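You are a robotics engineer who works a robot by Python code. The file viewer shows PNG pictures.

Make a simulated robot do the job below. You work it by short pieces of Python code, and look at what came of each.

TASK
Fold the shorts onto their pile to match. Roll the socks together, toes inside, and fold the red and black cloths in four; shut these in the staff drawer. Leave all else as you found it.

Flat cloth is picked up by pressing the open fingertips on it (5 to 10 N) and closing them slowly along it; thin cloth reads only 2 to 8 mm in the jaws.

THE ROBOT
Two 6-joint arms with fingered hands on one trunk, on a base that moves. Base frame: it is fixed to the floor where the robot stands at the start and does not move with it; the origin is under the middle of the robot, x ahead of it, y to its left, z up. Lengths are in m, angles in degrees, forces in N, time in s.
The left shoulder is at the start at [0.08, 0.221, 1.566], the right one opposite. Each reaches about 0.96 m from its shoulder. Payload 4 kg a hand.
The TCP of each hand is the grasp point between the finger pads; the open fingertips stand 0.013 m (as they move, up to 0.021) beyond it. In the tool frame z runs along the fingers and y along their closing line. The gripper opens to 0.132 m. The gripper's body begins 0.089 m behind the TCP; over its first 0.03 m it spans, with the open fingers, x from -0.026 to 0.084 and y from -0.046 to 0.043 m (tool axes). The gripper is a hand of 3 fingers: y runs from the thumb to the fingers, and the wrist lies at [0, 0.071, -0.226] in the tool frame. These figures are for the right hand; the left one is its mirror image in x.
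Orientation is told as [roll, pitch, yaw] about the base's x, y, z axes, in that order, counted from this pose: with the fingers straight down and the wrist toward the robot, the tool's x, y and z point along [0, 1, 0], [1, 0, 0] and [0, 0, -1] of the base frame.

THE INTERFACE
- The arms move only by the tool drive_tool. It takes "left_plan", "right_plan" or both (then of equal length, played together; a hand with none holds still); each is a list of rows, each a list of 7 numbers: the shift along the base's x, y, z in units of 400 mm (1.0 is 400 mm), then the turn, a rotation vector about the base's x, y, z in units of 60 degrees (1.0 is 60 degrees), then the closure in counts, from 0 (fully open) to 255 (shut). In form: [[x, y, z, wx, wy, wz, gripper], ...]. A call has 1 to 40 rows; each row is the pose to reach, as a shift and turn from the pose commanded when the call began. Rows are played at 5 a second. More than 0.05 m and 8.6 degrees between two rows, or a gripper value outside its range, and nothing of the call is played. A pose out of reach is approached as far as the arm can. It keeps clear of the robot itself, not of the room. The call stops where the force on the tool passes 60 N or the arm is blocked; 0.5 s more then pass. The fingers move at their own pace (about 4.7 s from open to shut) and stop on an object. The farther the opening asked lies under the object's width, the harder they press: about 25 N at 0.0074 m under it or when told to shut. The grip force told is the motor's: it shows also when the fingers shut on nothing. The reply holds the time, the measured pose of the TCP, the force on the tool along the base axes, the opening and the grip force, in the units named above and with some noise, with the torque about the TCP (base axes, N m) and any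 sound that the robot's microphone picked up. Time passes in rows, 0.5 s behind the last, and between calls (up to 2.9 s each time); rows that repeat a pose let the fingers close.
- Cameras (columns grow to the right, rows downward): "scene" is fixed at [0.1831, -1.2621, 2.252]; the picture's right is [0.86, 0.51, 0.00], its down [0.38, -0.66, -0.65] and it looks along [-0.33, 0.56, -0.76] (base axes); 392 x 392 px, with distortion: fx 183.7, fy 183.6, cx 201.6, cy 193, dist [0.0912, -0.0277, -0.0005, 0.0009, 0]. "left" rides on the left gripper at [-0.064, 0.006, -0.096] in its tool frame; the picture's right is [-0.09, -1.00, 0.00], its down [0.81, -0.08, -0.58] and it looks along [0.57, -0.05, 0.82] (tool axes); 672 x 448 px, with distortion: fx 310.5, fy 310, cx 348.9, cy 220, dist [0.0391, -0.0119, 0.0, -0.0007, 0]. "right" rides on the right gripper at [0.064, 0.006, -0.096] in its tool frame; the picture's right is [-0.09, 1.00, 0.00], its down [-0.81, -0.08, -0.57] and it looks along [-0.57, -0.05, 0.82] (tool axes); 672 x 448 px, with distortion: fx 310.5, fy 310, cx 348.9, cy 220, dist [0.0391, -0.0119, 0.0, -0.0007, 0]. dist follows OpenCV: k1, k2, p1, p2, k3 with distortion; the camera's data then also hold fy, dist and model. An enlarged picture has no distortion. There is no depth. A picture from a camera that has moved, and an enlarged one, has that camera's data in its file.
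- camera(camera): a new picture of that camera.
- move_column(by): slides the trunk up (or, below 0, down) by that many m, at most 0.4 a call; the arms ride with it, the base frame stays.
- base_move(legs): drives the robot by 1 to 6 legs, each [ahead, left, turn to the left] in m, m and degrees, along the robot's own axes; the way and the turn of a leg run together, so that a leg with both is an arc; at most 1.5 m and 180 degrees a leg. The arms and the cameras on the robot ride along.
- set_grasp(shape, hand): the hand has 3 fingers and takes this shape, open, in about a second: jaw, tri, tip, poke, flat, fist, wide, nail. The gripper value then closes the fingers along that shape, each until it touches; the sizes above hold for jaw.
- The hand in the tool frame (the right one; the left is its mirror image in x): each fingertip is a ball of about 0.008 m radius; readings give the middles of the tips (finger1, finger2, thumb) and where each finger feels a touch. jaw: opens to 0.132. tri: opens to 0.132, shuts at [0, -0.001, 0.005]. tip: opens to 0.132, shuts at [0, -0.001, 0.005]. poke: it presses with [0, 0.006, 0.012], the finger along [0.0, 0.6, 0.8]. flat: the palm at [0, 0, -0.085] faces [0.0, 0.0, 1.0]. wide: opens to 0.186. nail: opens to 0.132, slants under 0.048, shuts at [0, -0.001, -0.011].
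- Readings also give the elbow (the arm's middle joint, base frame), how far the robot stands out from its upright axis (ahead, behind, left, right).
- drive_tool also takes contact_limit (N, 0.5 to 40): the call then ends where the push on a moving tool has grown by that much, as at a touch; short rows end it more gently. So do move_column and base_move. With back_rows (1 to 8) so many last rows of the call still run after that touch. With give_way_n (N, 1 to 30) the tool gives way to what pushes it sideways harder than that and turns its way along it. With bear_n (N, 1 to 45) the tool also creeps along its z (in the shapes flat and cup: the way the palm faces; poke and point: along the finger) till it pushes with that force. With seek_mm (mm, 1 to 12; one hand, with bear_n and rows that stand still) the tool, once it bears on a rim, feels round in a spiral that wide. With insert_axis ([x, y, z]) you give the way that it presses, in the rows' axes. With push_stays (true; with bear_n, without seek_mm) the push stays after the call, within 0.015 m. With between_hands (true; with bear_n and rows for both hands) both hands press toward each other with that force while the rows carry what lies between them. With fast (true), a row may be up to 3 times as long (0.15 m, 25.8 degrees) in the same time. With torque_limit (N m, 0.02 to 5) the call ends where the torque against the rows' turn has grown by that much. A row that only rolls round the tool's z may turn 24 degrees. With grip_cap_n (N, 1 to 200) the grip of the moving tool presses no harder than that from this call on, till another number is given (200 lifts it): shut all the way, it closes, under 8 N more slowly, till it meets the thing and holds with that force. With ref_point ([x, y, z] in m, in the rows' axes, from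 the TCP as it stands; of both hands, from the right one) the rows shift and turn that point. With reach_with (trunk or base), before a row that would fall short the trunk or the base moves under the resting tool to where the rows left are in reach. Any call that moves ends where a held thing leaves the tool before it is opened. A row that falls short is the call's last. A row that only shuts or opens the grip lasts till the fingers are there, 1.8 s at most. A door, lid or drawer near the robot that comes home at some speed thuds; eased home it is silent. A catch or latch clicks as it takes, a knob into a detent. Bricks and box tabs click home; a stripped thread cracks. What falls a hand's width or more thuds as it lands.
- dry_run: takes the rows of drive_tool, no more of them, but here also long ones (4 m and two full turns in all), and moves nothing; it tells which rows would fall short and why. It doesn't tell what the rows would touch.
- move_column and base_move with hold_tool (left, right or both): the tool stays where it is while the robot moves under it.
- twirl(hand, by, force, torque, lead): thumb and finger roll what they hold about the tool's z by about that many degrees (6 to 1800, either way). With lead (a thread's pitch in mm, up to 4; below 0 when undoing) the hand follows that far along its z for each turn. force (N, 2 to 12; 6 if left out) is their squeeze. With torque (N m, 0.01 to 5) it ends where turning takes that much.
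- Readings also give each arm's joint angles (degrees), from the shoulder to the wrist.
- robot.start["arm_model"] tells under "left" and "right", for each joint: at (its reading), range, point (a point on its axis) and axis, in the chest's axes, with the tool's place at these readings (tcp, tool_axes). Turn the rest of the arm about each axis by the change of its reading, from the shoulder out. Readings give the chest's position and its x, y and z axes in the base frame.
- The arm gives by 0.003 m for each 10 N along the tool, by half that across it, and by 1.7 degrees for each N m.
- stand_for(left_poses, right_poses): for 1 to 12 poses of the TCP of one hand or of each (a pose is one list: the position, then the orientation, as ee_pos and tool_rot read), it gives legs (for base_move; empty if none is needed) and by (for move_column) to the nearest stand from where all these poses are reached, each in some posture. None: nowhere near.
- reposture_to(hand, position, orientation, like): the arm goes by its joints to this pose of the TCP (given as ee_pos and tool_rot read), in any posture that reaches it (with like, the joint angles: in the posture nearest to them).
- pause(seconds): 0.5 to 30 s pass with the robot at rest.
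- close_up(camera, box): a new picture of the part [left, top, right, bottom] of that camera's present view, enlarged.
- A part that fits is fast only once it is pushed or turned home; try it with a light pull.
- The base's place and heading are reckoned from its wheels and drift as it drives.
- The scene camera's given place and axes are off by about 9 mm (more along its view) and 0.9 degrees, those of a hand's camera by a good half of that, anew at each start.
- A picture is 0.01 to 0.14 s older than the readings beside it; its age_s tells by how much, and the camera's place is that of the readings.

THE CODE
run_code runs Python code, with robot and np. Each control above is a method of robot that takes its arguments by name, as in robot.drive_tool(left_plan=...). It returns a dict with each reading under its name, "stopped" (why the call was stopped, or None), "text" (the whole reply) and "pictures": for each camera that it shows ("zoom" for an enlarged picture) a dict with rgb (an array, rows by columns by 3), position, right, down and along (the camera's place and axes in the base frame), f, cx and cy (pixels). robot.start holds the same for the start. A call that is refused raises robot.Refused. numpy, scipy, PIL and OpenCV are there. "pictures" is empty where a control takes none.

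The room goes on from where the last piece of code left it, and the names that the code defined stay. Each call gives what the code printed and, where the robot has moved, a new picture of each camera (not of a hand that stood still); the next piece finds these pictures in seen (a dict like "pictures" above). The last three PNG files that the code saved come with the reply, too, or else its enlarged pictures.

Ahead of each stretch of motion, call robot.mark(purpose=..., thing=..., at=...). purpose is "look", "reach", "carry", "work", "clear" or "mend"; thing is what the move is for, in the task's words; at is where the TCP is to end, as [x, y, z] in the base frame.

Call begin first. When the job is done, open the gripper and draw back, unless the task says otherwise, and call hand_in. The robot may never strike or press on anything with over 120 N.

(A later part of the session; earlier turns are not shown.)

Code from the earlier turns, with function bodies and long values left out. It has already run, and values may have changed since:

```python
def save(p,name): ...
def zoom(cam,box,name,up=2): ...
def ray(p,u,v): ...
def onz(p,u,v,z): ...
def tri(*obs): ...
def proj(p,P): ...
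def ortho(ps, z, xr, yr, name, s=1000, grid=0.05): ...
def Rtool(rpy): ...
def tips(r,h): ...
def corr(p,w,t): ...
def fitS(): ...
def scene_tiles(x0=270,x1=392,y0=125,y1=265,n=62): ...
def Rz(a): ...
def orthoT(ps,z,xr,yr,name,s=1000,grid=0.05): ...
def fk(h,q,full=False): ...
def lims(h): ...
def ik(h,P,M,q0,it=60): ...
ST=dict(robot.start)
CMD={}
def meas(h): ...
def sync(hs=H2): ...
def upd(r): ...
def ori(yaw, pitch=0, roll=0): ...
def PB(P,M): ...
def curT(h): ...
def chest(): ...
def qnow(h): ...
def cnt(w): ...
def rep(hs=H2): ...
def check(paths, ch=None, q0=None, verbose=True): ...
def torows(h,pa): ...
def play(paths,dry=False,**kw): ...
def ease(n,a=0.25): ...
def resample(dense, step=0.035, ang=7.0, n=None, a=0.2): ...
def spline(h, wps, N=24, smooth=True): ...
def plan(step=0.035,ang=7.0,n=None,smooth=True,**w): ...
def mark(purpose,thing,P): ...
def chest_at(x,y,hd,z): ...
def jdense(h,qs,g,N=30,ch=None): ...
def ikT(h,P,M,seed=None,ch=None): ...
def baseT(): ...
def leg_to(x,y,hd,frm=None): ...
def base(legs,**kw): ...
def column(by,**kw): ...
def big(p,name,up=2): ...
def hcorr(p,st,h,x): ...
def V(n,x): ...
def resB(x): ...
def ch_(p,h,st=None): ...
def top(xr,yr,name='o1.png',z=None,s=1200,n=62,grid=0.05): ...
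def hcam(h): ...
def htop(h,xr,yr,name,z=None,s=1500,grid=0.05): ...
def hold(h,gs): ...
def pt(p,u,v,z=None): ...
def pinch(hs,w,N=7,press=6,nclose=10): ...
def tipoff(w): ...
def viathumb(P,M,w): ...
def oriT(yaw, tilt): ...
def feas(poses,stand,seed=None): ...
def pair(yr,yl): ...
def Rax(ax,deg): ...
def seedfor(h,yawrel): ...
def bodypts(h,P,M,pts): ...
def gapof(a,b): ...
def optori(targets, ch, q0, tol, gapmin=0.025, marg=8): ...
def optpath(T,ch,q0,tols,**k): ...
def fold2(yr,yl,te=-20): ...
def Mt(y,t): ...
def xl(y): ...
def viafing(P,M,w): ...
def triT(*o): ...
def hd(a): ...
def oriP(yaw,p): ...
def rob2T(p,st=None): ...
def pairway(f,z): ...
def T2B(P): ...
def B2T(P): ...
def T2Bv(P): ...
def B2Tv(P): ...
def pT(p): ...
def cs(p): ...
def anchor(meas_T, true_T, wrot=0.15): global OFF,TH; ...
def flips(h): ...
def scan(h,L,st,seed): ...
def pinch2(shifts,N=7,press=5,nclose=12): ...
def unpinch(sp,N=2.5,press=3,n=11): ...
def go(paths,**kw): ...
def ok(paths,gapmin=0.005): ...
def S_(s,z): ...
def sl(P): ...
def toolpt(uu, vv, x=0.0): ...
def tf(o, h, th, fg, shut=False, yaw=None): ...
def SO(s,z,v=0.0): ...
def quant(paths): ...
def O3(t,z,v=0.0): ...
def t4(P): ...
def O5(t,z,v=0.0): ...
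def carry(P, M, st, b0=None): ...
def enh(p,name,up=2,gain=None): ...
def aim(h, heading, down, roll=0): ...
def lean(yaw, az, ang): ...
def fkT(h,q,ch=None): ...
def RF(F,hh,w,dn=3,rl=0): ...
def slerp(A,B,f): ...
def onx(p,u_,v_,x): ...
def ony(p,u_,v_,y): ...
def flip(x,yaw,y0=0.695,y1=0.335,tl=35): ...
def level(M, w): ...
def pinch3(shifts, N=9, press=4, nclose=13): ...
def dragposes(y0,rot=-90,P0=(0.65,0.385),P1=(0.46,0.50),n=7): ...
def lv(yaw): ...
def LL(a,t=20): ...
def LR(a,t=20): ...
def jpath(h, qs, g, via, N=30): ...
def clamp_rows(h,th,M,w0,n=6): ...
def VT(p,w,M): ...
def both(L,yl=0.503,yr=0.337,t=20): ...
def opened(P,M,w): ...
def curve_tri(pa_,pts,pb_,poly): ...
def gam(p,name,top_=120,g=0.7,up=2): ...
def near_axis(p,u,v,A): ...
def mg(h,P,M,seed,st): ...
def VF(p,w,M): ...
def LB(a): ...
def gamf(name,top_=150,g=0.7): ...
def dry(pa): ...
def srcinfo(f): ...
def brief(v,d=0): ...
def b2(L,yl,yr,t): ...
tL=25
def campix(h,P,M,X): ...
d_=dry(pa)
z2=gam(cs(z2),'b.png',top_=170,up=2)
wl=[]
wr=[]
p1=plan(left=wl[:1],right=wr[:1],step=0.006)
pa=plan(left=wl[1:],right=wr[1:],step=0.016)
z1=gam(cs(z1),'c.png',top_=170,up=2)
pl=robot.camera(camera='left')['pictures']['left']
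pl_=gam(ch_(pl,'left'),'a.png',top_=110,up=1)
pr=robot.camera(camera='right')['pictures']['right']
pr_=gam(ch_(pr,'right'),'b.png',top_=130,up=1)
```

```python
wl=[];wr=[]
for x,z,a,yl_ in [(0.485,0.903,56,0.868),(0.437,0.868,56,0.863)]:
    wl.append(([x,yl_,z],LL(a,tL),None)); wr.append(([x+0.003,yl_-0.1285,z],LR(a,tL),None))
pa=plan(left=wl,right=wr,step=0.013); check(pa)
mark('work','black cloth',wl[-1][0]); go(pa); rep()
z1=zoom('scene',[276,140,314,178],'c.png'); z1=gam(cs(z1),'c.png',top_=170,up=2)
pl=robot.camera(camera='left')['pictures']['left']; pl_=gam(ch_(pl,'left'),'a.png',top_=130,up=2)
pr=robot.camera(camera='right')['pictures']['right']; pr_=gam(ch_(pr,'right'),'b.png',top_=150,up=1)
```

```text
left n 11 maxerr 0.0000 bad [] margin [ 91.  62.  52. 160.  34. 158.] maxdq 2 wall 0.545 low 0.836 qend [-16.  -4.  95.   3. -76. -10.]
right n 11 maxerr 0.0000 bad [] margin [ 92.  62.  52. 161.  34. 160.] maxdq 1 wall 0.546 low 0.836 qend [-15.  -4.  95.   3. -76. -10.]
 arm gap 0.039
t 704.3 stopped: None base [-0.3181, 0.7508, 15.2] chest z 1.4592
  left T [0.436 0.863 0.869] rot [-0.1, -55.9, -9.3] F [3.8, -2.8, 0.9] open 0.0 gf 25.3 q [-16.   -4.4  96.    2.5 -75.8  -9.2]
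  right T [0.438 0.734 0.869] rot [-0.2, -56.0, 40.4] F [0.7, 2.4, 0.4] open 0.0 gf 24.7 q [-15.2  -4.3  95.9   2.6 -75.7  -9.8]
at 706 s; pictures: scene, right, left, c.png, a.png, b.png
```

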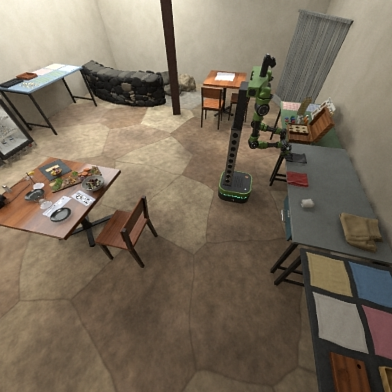

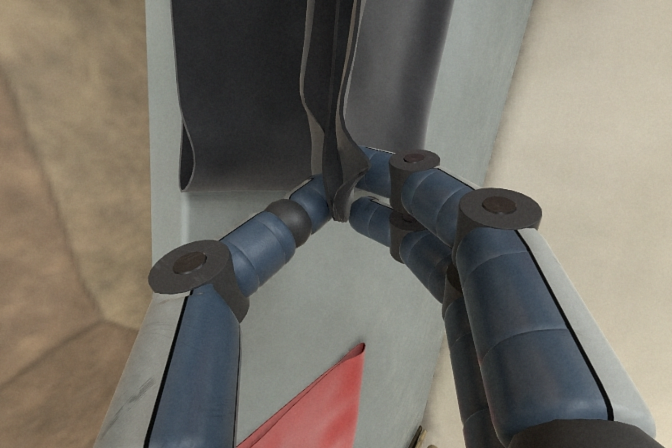

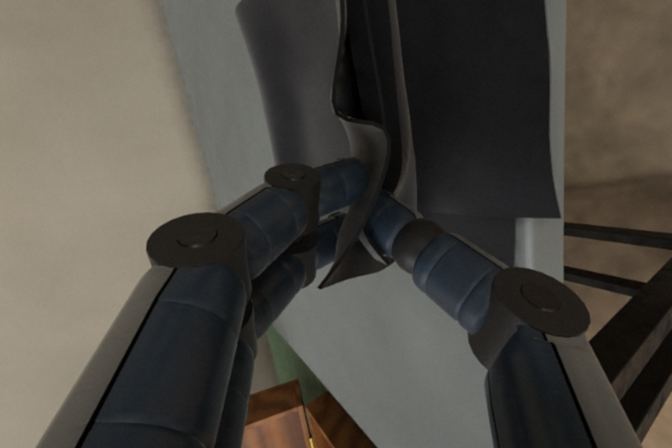

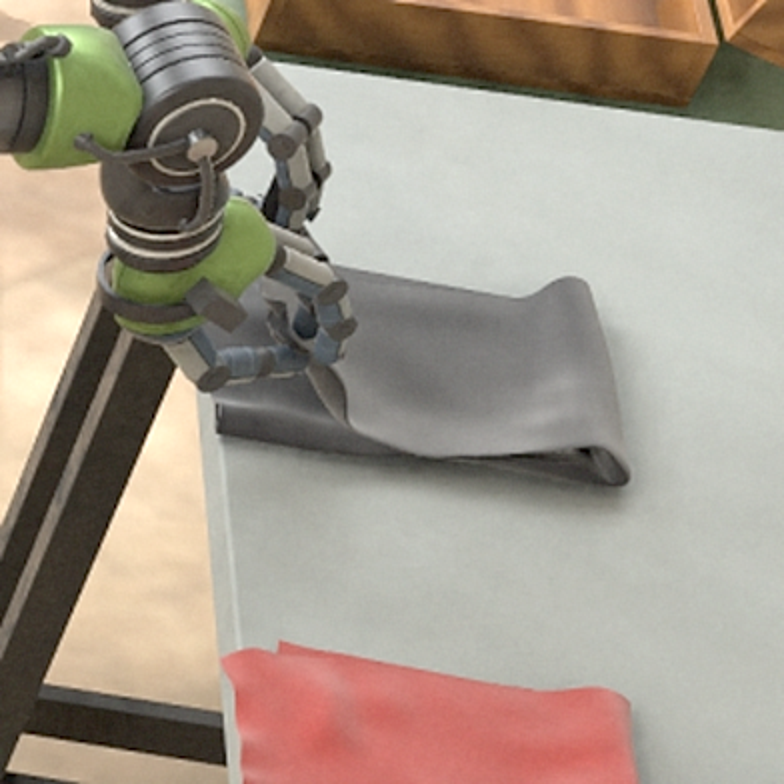

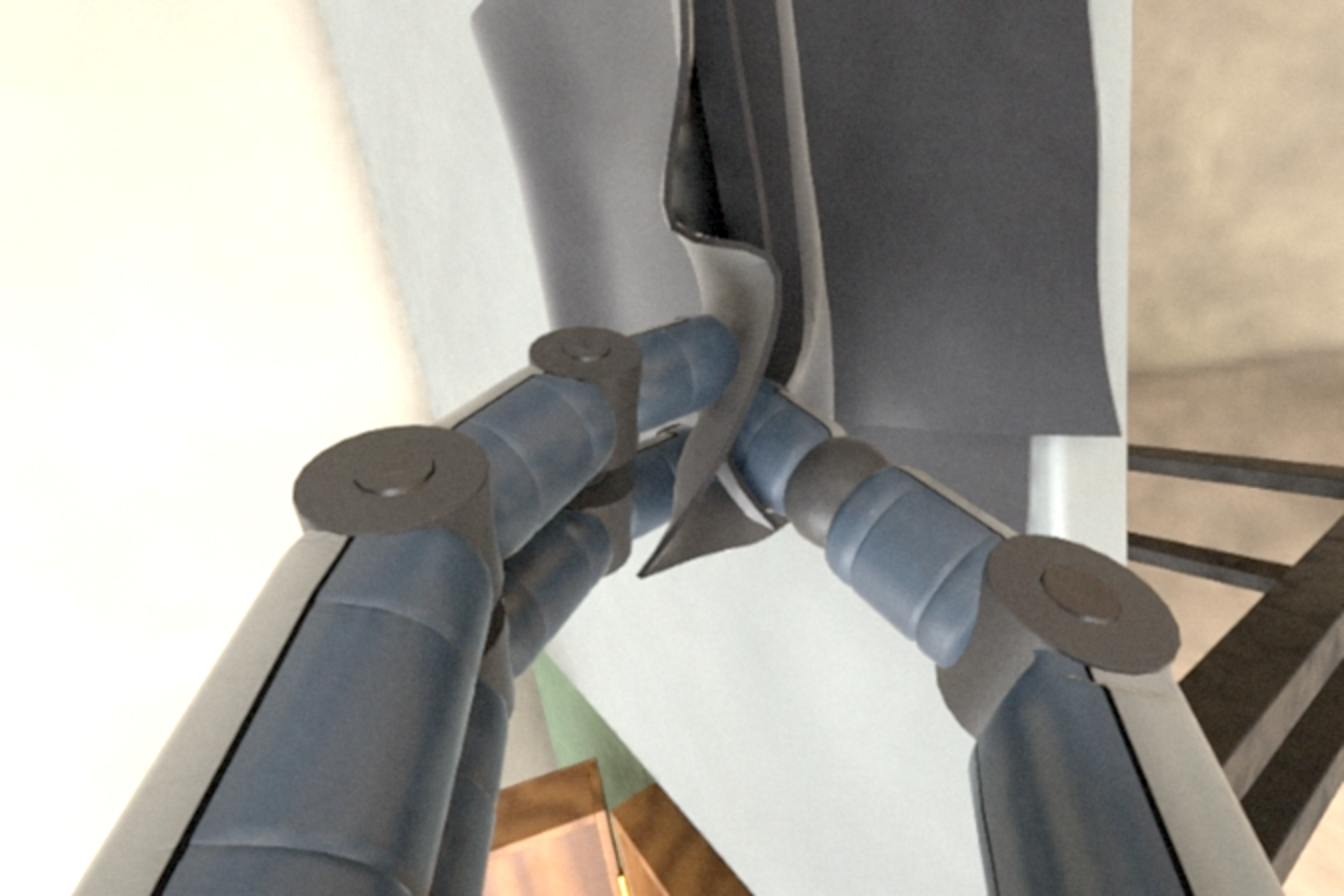

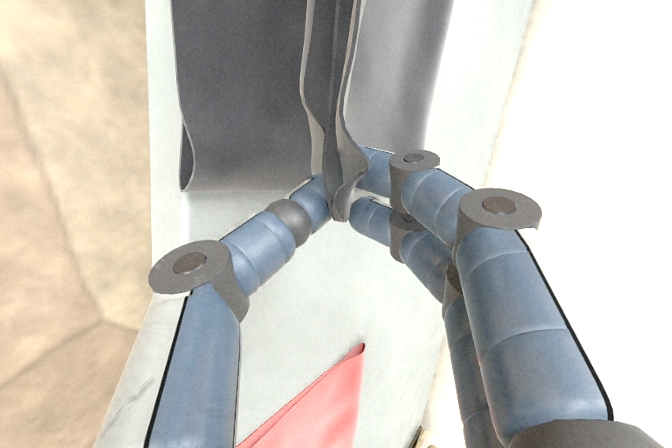

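```python
for nm,(u,v,z) in dict(foldc=(218,433,0.803),f2near=(630,478,0.808),f2far=(590,290,0.825)).items():
    print(nm,pt(z1,u,v,z))
for nm,(u,v,z) in dict(L2c=(1120,435,0.804),L2hem=(1098,230,0.805),L2hem2=(1088,10,0.805),L1hem=(1031,437,0.803),L1hem2=(1029,530,0.803),edge=(1045,480,0.801),bot=(1127,500,0.773)).items():
    print(nm,pt(pl_,u,v,z))
print(pt(pr_,186,190,0.806),pt(pr_,181,140,0.803),pt(pr_,172,10,0.805))
print(triT((pl_,1120,435),(z1,188,283)))
```

```text
foldc [0.415 0.73  0.803]
f2near [0.644 0.739 0.808]
f2far [0.632 0.896 0.825]
L2c [0.399 0.876 0.804]
L2hem [0.403 0.839 0.805]
L2hem2 [0.405 0.805 0.805]
L1hem [0.416 0.879 0.803]
L1hem2 [0.417 0.901 0.803]
edge [0.414 0.889 0.801]
bot [0.411 0.902 0.773]
[0.408 0.725 0.806] [0.408 0.744 0.803] [0.403 0.789 0.805]
(array([0.403, 0.878, 0.801]), [0.0021, 0.0021])
at 706 s; pictures: none, as the robot has not moved
```

```python
M60=LL(60,tL)
wl=[([0.423,0.859,0.842],LL(58,tL),None),([0.416,0.856,0.825],M60,None)]
wr=[([0.430,0.7305,0.85],LR(58,tL),None),([0.426,0.728,0.838],LR(60,tL),None)]
pa=plan(left=wl,right=wr,step=0.012); check(pa)
mark('work','black cloth',wl[-1][0]); go(pa)
P0=np.array(wl[-1][0]); thp=P0+M60@np.array([0,-0.0085,0.004])
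wp=[VT(thp,0.014,M60),VT(thp+[-0.001,0,0],0.03,M60),VT(thp+[-0.022,0.008,-0.004],0.04,LL(63,tL)),VT(thp+[-0.048,0.014,-0.02],0.046,LL(70,tL))]
pa=quant(plan(left=wp,step=0.008)); check(pa)
mark('clear','black cloth',wp[-1][0]); go(pa); rep()
z1=zoom('scene',[276,142,310,176],'c.png'); z1=gam(cs(z1),'c.png',top_=170,up=2)
pl=robot.camera(camera='left')['pictures']['left']; pl_=gam(ch_(pl,'left'),'a.png',top_=130,up=2)
pr=robot.camera(camera='right')['pictures']['right']; pr_=gam(ch_(pr,'right'),'b.png',top_=150,up=1)
```

```text
left n 5 maxerr 0.0000 bad [] margin [ 90.  59.  53. 161.  41. 162.] maxdq 3 wall 0.449 low 0.788 qend [-17.  -7.  89.   3. -62.  -8.]
right n 5 maxerr 0.0000 bad [] margin [ 92.  59.  53. 160.  41. 160.] maxdq 3 wall 0.453 low 0.801 qend [-14.  -7.  91.   4. -65. -12.]
 arm gap 0.039
left n 11 maxerr 0.0001 bad [] margin [ 89.  50.  53. 158.  51. 161.] maxdq 3 wall 0.436 low 0.779 qend [-17. -16.  92.   6. -47. -11.]
t 710.6 stopped: None base [-0.3181, 0.7508, 15.2] chest z 1.4592
  left T [0.373 0.868 0.827] rot [-0.6, -70.0, -9.0] F [4.3, -1.7, -0.1] open 0.0454 gf 0.0 q [-17.2 -16.7  92.9   5.6 -46.5 -10.7]
  right T [0.424 0.728 0.839] rot [0.5, -59.9, 40.2] F [1.3, 0.4, 0.7] open 0.0 gf 24.9 q [-14.   -7.4  92.2   4.4 -65.2 -12.2]
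at 711 s; pictures: scene, right, left, c.png, a.png, b.png
```

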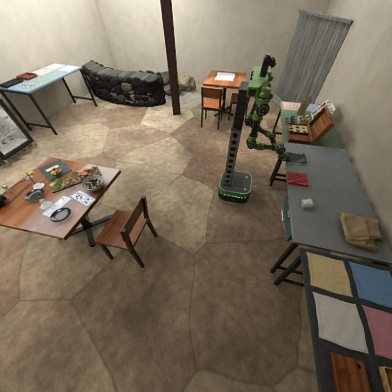

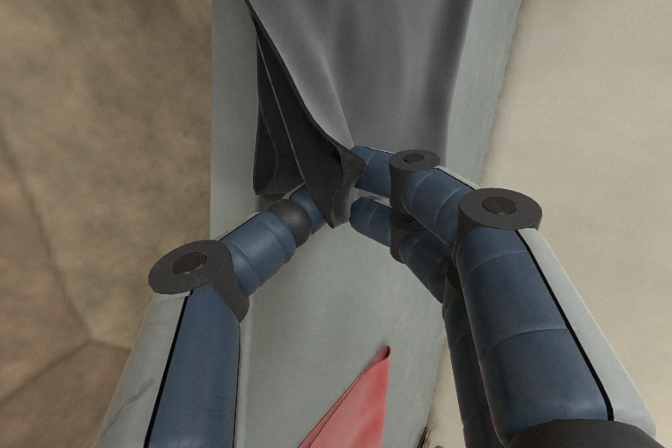

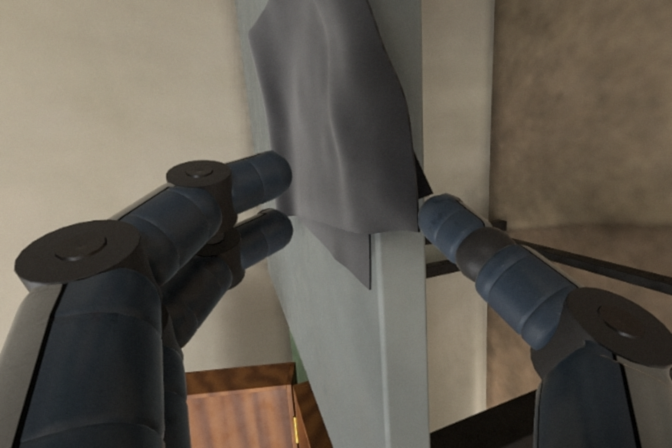

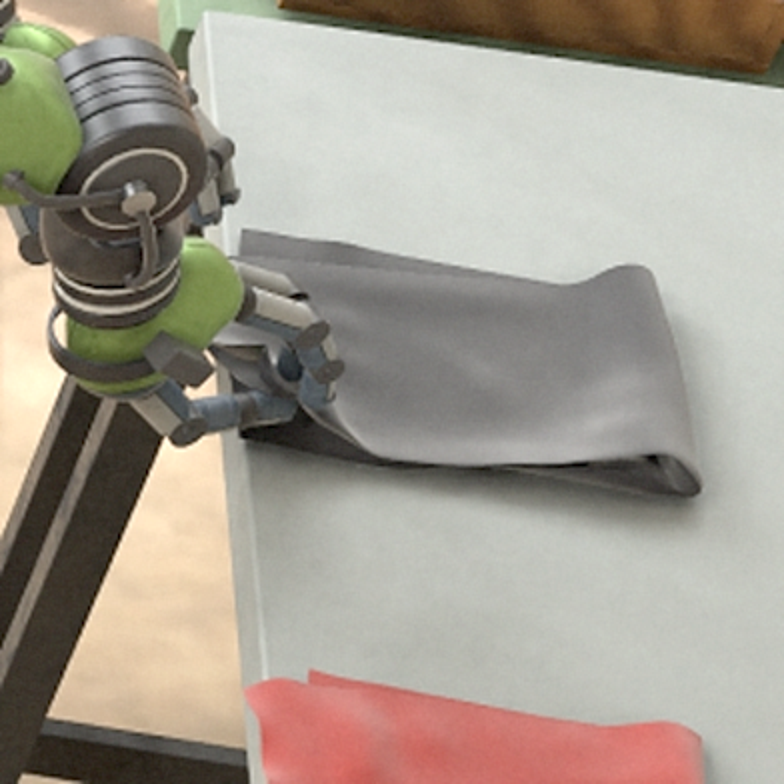

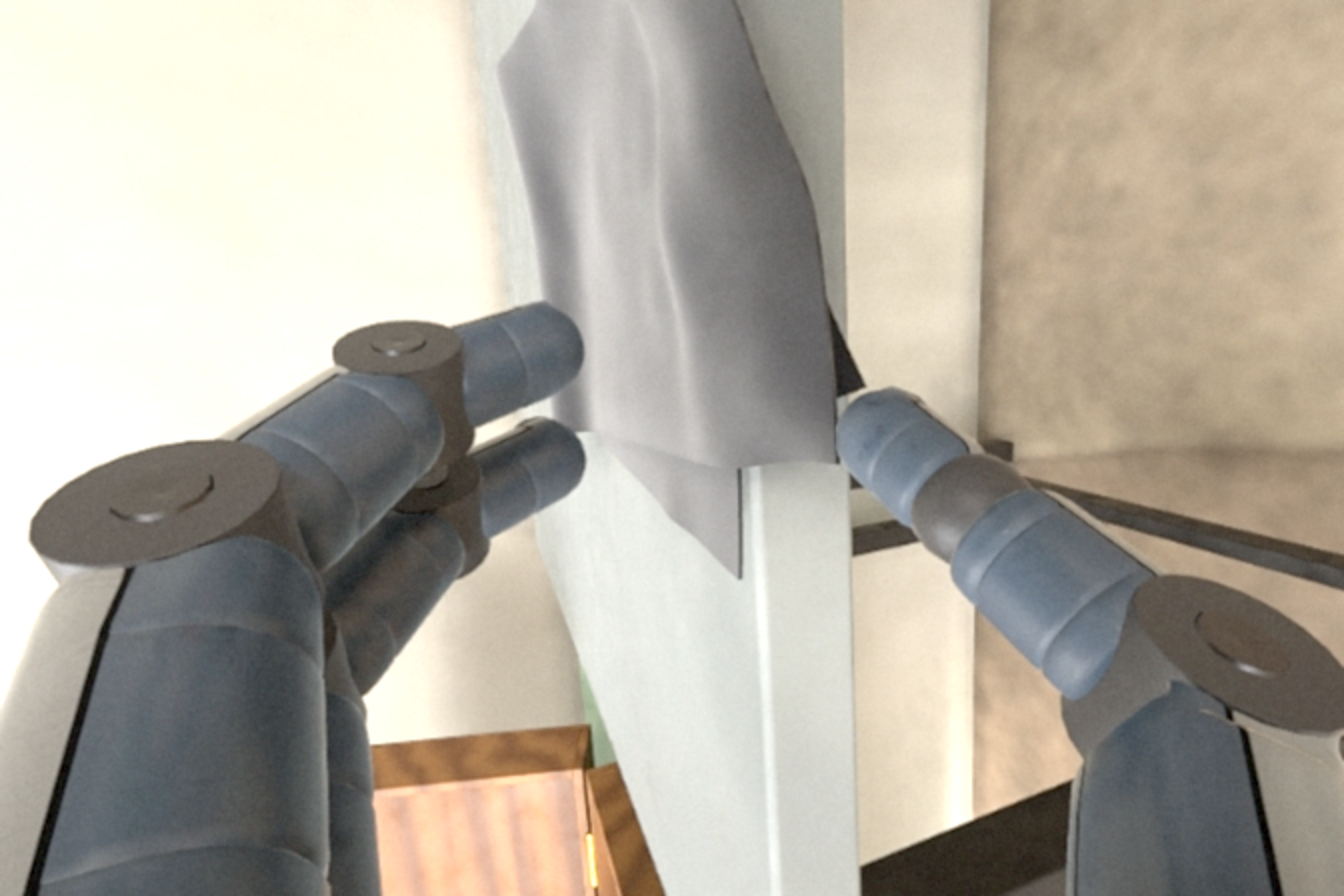

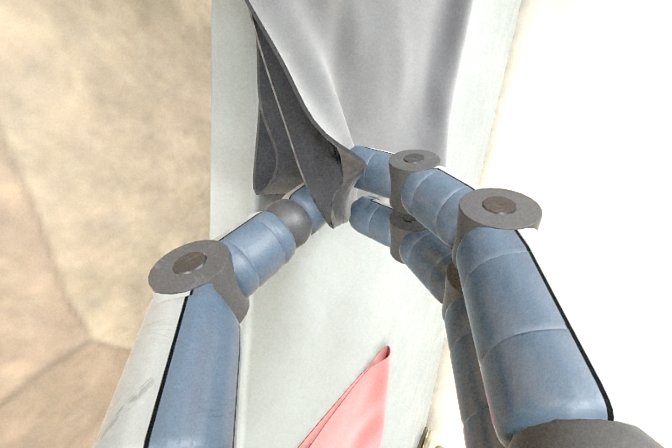

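```python
for nm,(u,v) in dict(L4c=(836,462),L2c=(864,387),hem=(828,300),hem2=(800,165)).items():
    print(nm,[onx(pl_,u,v,x) for x in (0.385,0.395,0.405)])
print('L1c',pt(pl_,738,577,0.804),pt(pl_,738,470,0.804),'L4edge',pt(pl_,738,467,0.809),pt(pl_,610,437,0.81))
zl=zoom('left',[340,130,480,300],'a.png'); gam(zl,'a.png',top_=110,up=1)
```

```text
L4c [array([0.385, 0.88 , 0.794]), array([0.395, 0.883, 0.788]), array([0.405, 0.886, 0.781])]
L2c [array([0.385, 0.865, 0.787]), array([0.395, 0.866, 0.78 ]), array([0.405, 0.868, 0.773])]
hem [array([0.385, 0.846, 0.795]), array([0.395, 0.846, 0.789]), array([0.405, 0.846, 0.783])]
hem2 [array([0.385, 0.82 , 0.801]), array([0.395, 0.818, 0.795]), array([0.405, 0.816, 0.79 ])]
L1c [0.418 0.918 0.804] [0.415 0.887 0.804] L4edge [0.404 0.883 0.809] [0.543 0.899 0.81 ]
at 711 s; pictures: a.png
```

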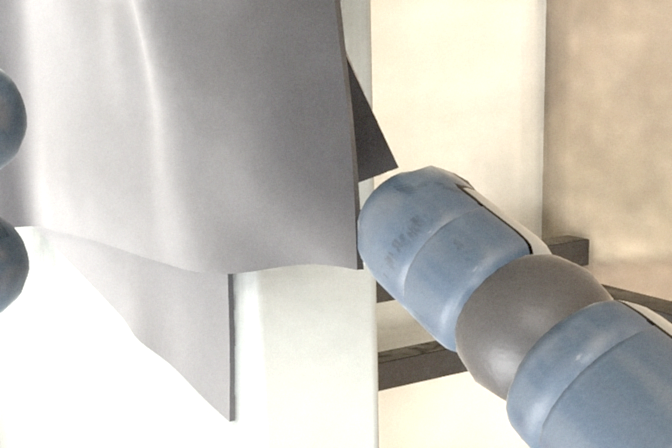

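```python
M=LL(84,tL)
wp=[VT([0.358,0.872,0.772],0.052,LL(77,tL)),VT([0.362,0.868,0.745],0.066,M)]
pa=quant(plan(left=wp,step=0.012)); check(pa); assert dry(pa)
mark('mend','black cloth',wp[-1][0]); go(pa); rep(('left',))
pl2=robot.camera(camera='left')['pictures']['left']; pl2_=gam(ch_(pl2,'left'),'a.png',top_=130,up=2)
zl=zoom('left',[230,60,400,280],'b.png'); zl=gam(ch_(zl,'left'),'b.png',top_=100,up=2)
```

```text
left n 5 maxerr 0.0000 bad [] margin [ 90.  48.  56. 143.  72. 146.] maxdq 7 wall 0.385 low 0.726 qend [-17. -15.  74.  21. -17. -26.]
t 712.2 stopped: None base [-0.3181, 0.7508, 15.2] chest z 1.4592
  left T [0.361 0.868 0.787] rot [-1.5, -83.9, -8.2] F [5.2, -1.3, 0.8] open 0.0654 gf 0.0 q [-16.9 -15.5  75.   20.4 -16.8 -25.4]
at 712 s; pictures: scene, left, a.png, b.png
```

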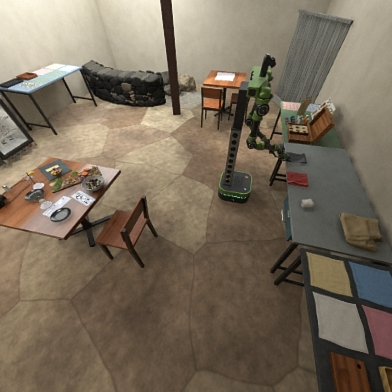

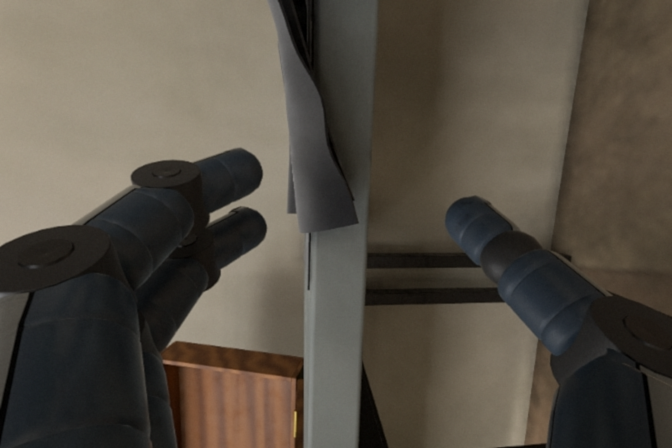

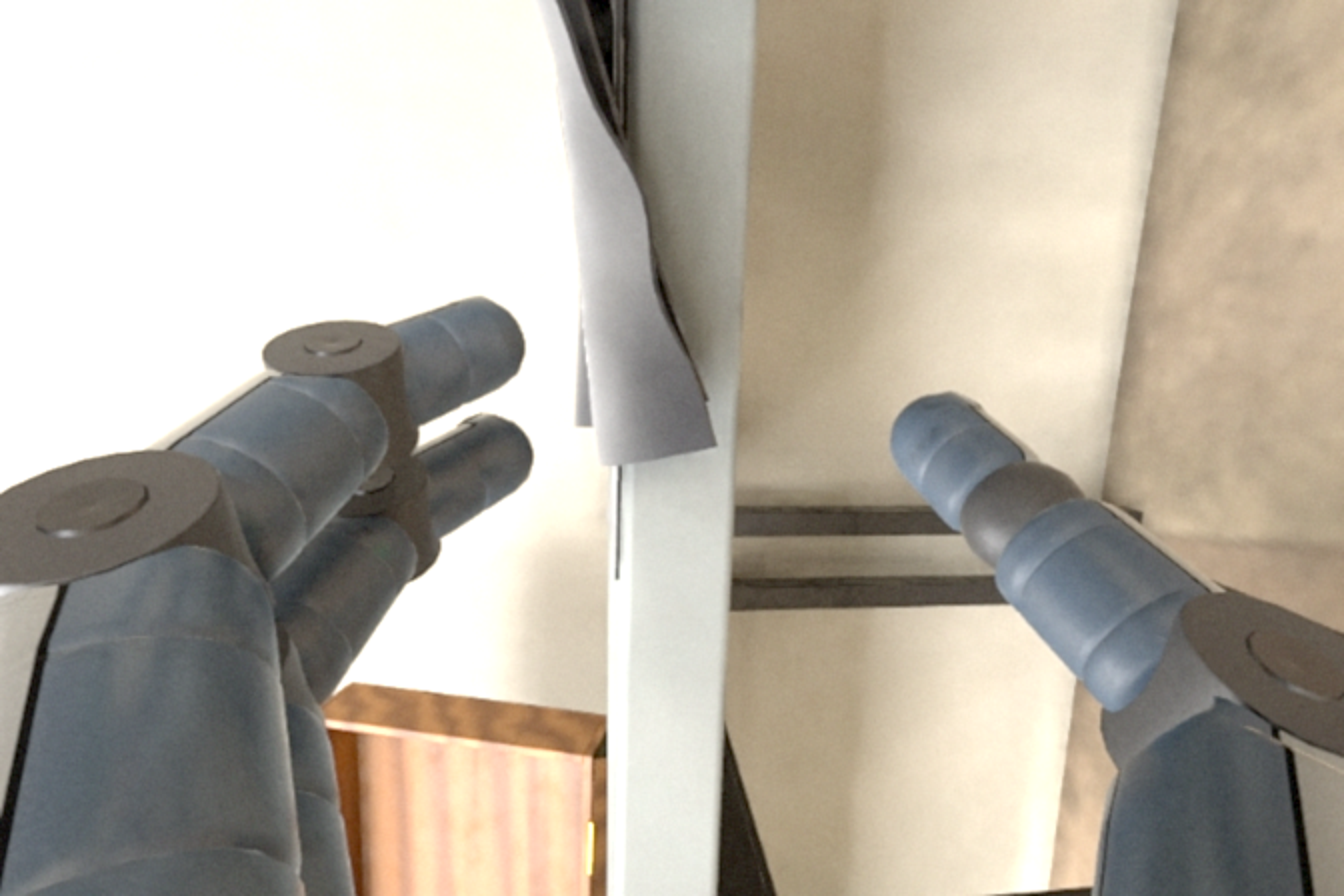

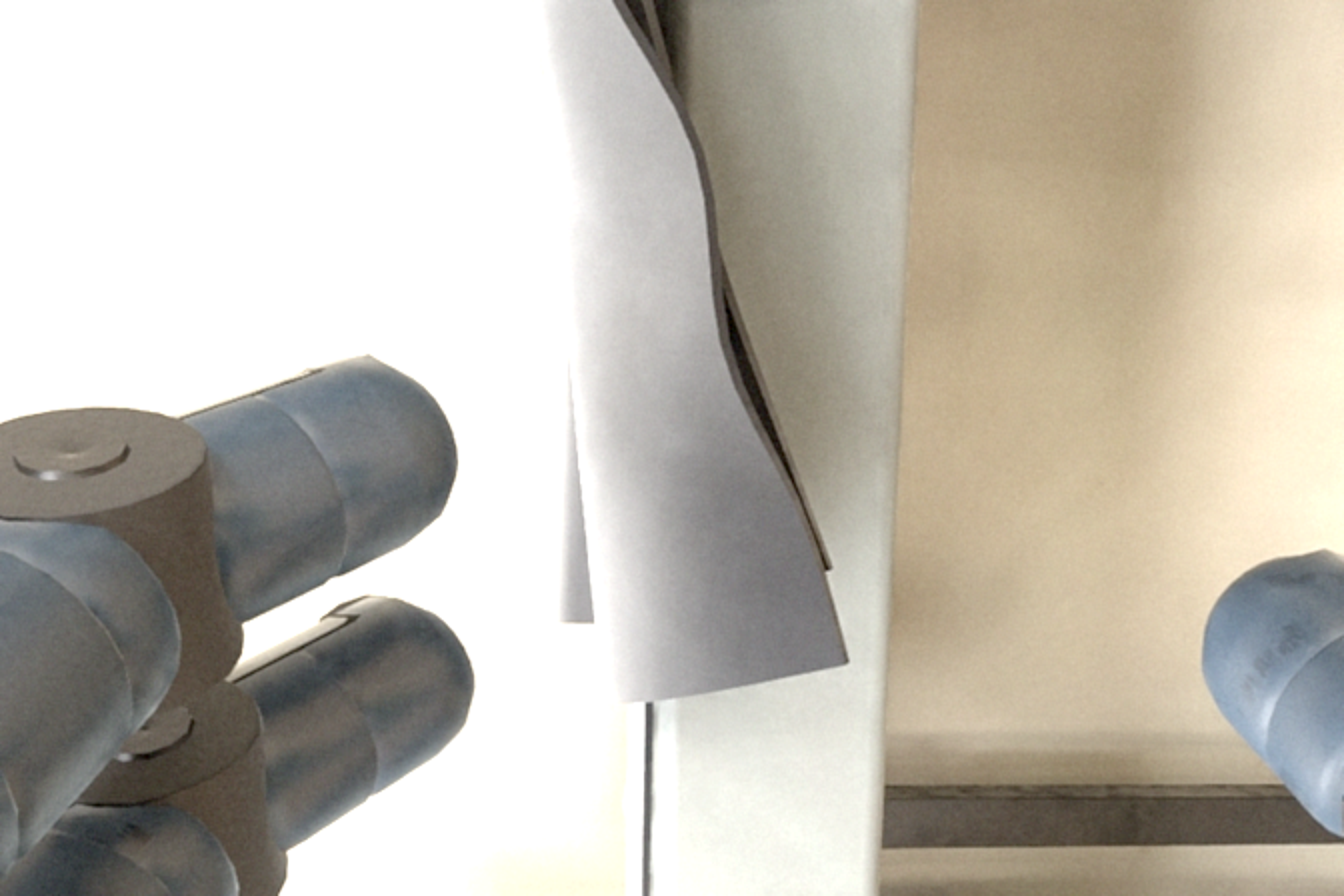

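```python
print('L4c',triT((pl_,836,462),(pl2_,716,444)))
print('L3c',triT((pl_,864,387),(pl2_,707,400)))
print('L1c',triT((pl_,738,577),(pl2_,617,578)))
try: curve_tri(pl2_,[(680,345),(655,270),(640,190),(620,140)],pl_,[(836,462),(835,390),(828,300),(818,230),(800,165),(770,90),(738,0)])
except Exception as e: print(e)
zl=zoom('left',[260,0,360,110],'b.png'); zl=gam(ch_(zl,'left'),'b.png',top_=90,up=1)
zr=zoom('right',[220,0,400,240],'c.png'); zr=gam(ch_(zr,'right'),'c.png',top_=120,up=2)
```

```text
L4c (array([0.408, 0.883, 0.779]), [0.0041, 0.0041])
L3c (array([0.39 , 0.865, 0.783]), [0.0001, 0.0001])
L1c (array([0.423, 0.921, 0.802]), [0.0003, 0.0003])
(680, 345) (array([0.393, 0.853, 0.789]), [0.0002, 0.0002])
(655, 270) (array([0.386, 0.839, 0.796]), [0.0, 0.0])
(640, 190) (array([0.386, 0.823, 0.799]), [0.0, 0.0])
(620, 140) (array([0.386, 0.814, 0.803]), [0.0, 0.0])
at 712 s; pictures: b.png, c.png
```

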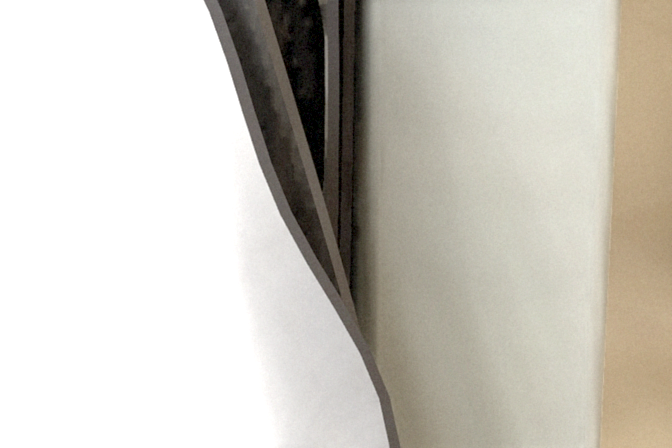

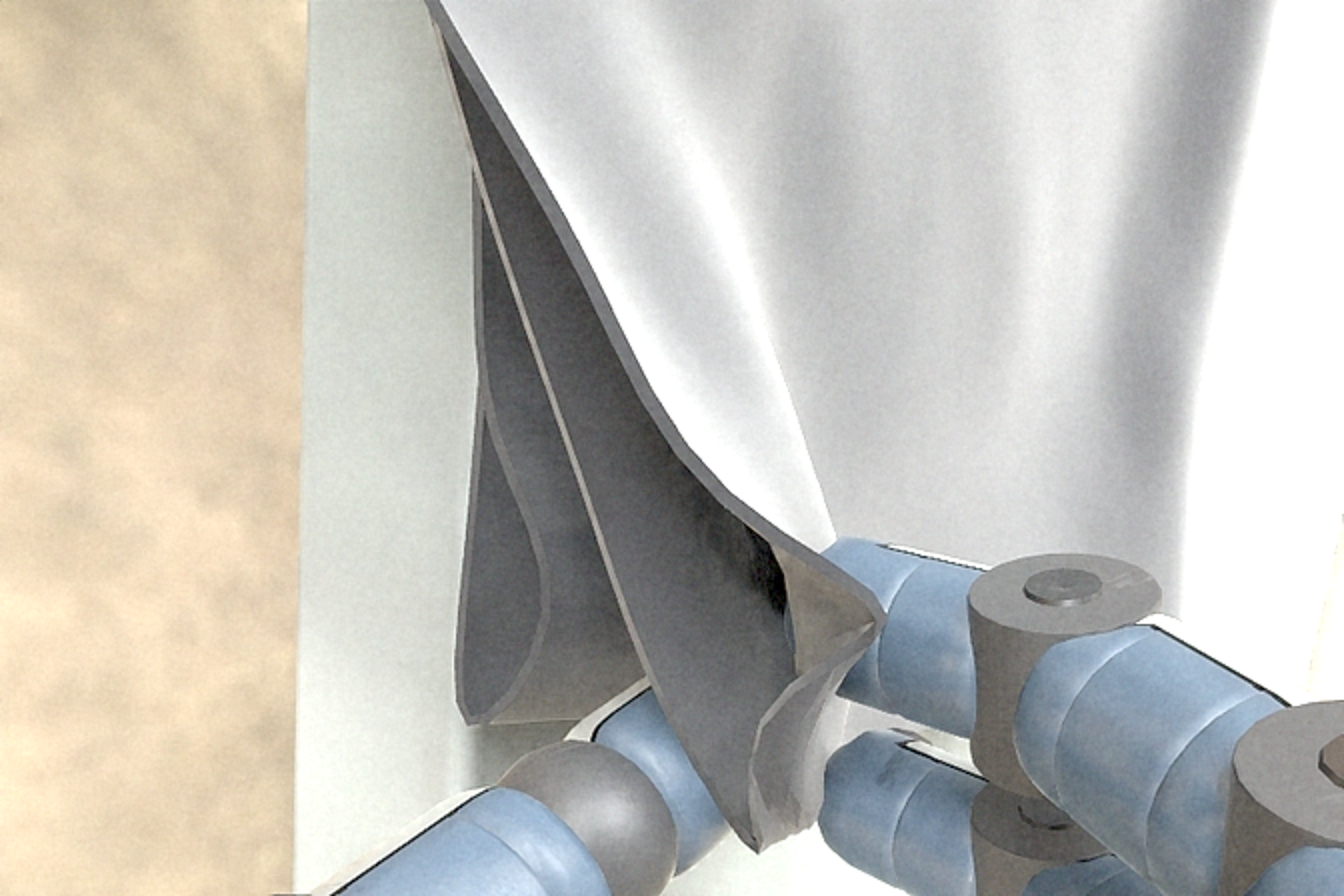

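```python
M=LL(80,tL)
wp=[VF([0.40,0.86,0.836],0.066,LL(82,tL)),VF([0.436,0.852,0.832],0.066,M)]
pa=quant(plan(left=wp,step=0.015)); check(pa); assert dry(pa)
mark('mend','black cloth',wp[-1][0]); go(pa)
F0=np.array(ST['left_ft_force']); print(F0)
pa=plan(left=[VF([0.436,0.852,0.808],0.066,M)],step=0.004)
go(pa,contact_limit=4); rep(('left',)); print([B2T(t) for t in tips(ST,'left')])
print(np.array(ST['left_ft_force'])-F0)
```

```text
left n 6 maxerr 0.0000 bad [] margin [ 91.  51.  69. 145.  89. 147.] maxdq 2 wall 0.441 low 0.731 qend [-15.  -7.  71.  15. -26. -21.]
[ 3.5 -1.7 -0.1]
STOP stopped in row 8 (left hand): the force on the tool changed by as much as was asked; the commanded pose now lies on the row's line, as far along as the tool got
t 716.2 stopped: stopped in row 8 (left hand): the force on the tool changed by as much as was asked; the commanded pose now lies on the row's line, as far along as the tool got base [-0.3181, 0.7508, 15.2] chest z 1.4592
  left T [0.424 0.857 0.772] rot [-0.6, -80.2, -9.1] F [3.5, -0.8, 2.8] open 0.0672 gf 0.1 q [-15.6  -5.4  65.8  17.2 -21.5 -23.3]
[array([0.43 , 0.84 , 0.812]), array([0.44 , 0.863, 0.813]), array([0.421, 0.858, 0.73 ])]
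[0.  0.9 2.9]
at 716 s; pictures: scene, left
```

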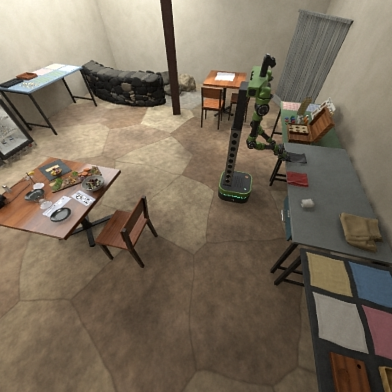

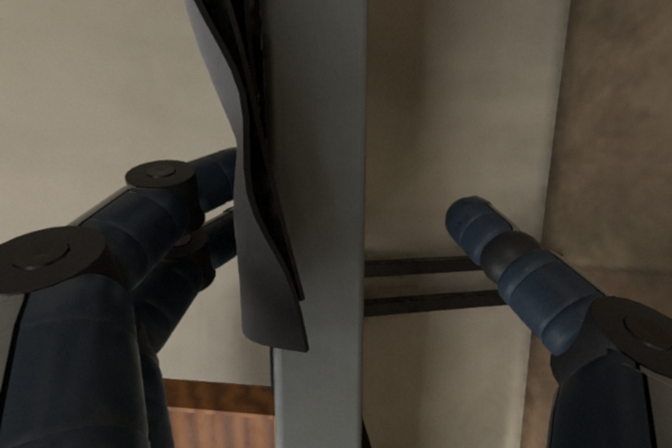

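```python
P0=B2T(CMD['left'][0]); print(P0)
pa=plan(left=[(P0+[-0.002,0,-0.001],M,None),(P0+[-0.015,0,-0.001],M,None)],step=0.004)
mark('mend','black cloth',P0+[-0.015,0,-0.001]); go(pa); rep(('left',))
zl=zoom('left',[180,100,420,400],'a.png'); zl=gam(ch_(zl,'left'),'a.png',top_=80,up=2)
z1=zoom('scene',[276,142,310,176],'c.png'); z1=gam(cs(z1),'c.png',top_=170,up=2)
```

```text
[0.424 0.857 0.772]
t 717.6 stopped: None base [-0.3181, 0.7508, 15.2] chest z 1.4592
  left T [0.411 0.856 0.772] rot [1.6, -80.1, -11.2] F [6.2, -0.5, 4.4] open 0.0662 gf 0.1 q [-16.6  -7.3  67.9  14.5 -21.3 -20.3]
at 718 s; pictures: scene, left, a.png, c.png
```

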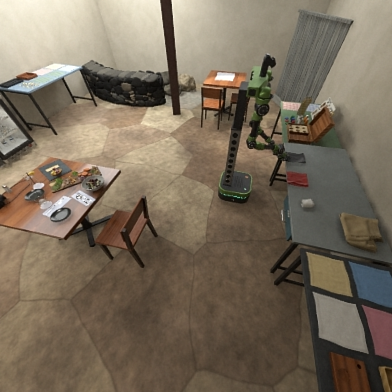

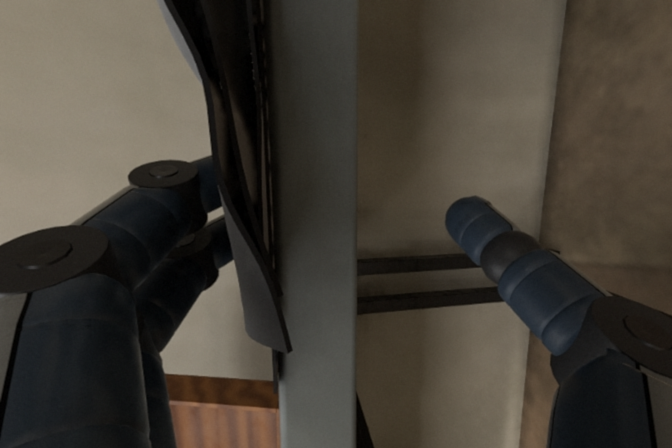

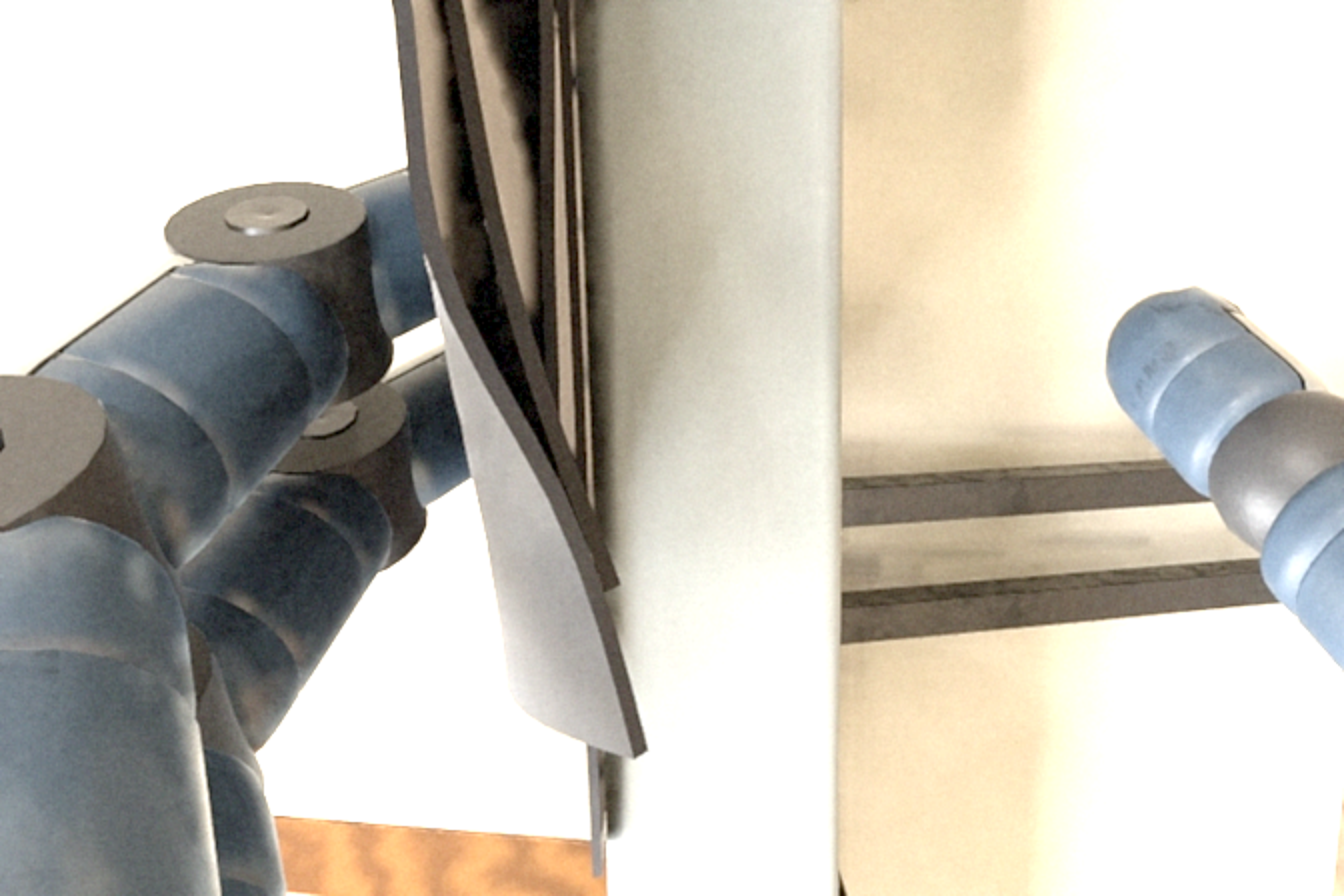

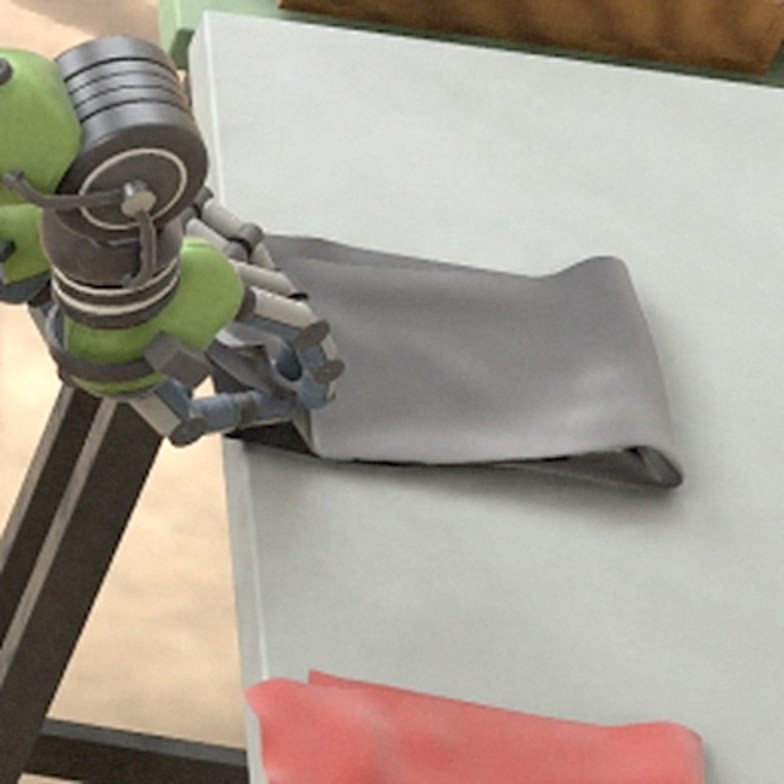

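```python
thn=B2T(tips(ST,'left')[2]); print(thn)
yl=0.852
wp=[VT([0.408,0.856,0.742],0.066,M),VT([0.406,0.854,0.759],0.056,M),VT([0.400,yl,0.776],0.046,M),VT([0.397,yl,0.793],0.032,M)]
pa=quant(plan(left=wp,step=0.009)); check(pa)
mark('mend','black cloth',wp[-1][0]); go(pa); rep(('left',))
zl=zoom('left',[240,90,480,330],'a.png'); zl=gam(ch_(zl,'left'),'a.png',top_=100,up=2)
zr=zoom('right',[180,0,420,240],'c.png'); zr=gam(ch_(zr,'right'),'c.png',top_=120,up=1)
```

```text
[0.408 0.858 0.73 ]
left n 7 maxerr 0.0000 bad [] margin [ 89.  53.  65. 149.  86. 152.] maxdq 2 wall 0.427 low 0.719 qend [-18. -13.  82.   9. -29. -13.]
t 719.6 stopped: None base [-0.3181, 0.7508, 15.2] chest z 1.4592
  left T [0.398 0.852 0.817] rot [1.2, -79.8, -10.8] F [4.5, -1.7, -1.0] open 0.031 gf 0.0 q [-18.4 -13.   81.9   8.4 -29.4 -12.6]
at 720 s; pictures: scene, left, a.png, c.png
```

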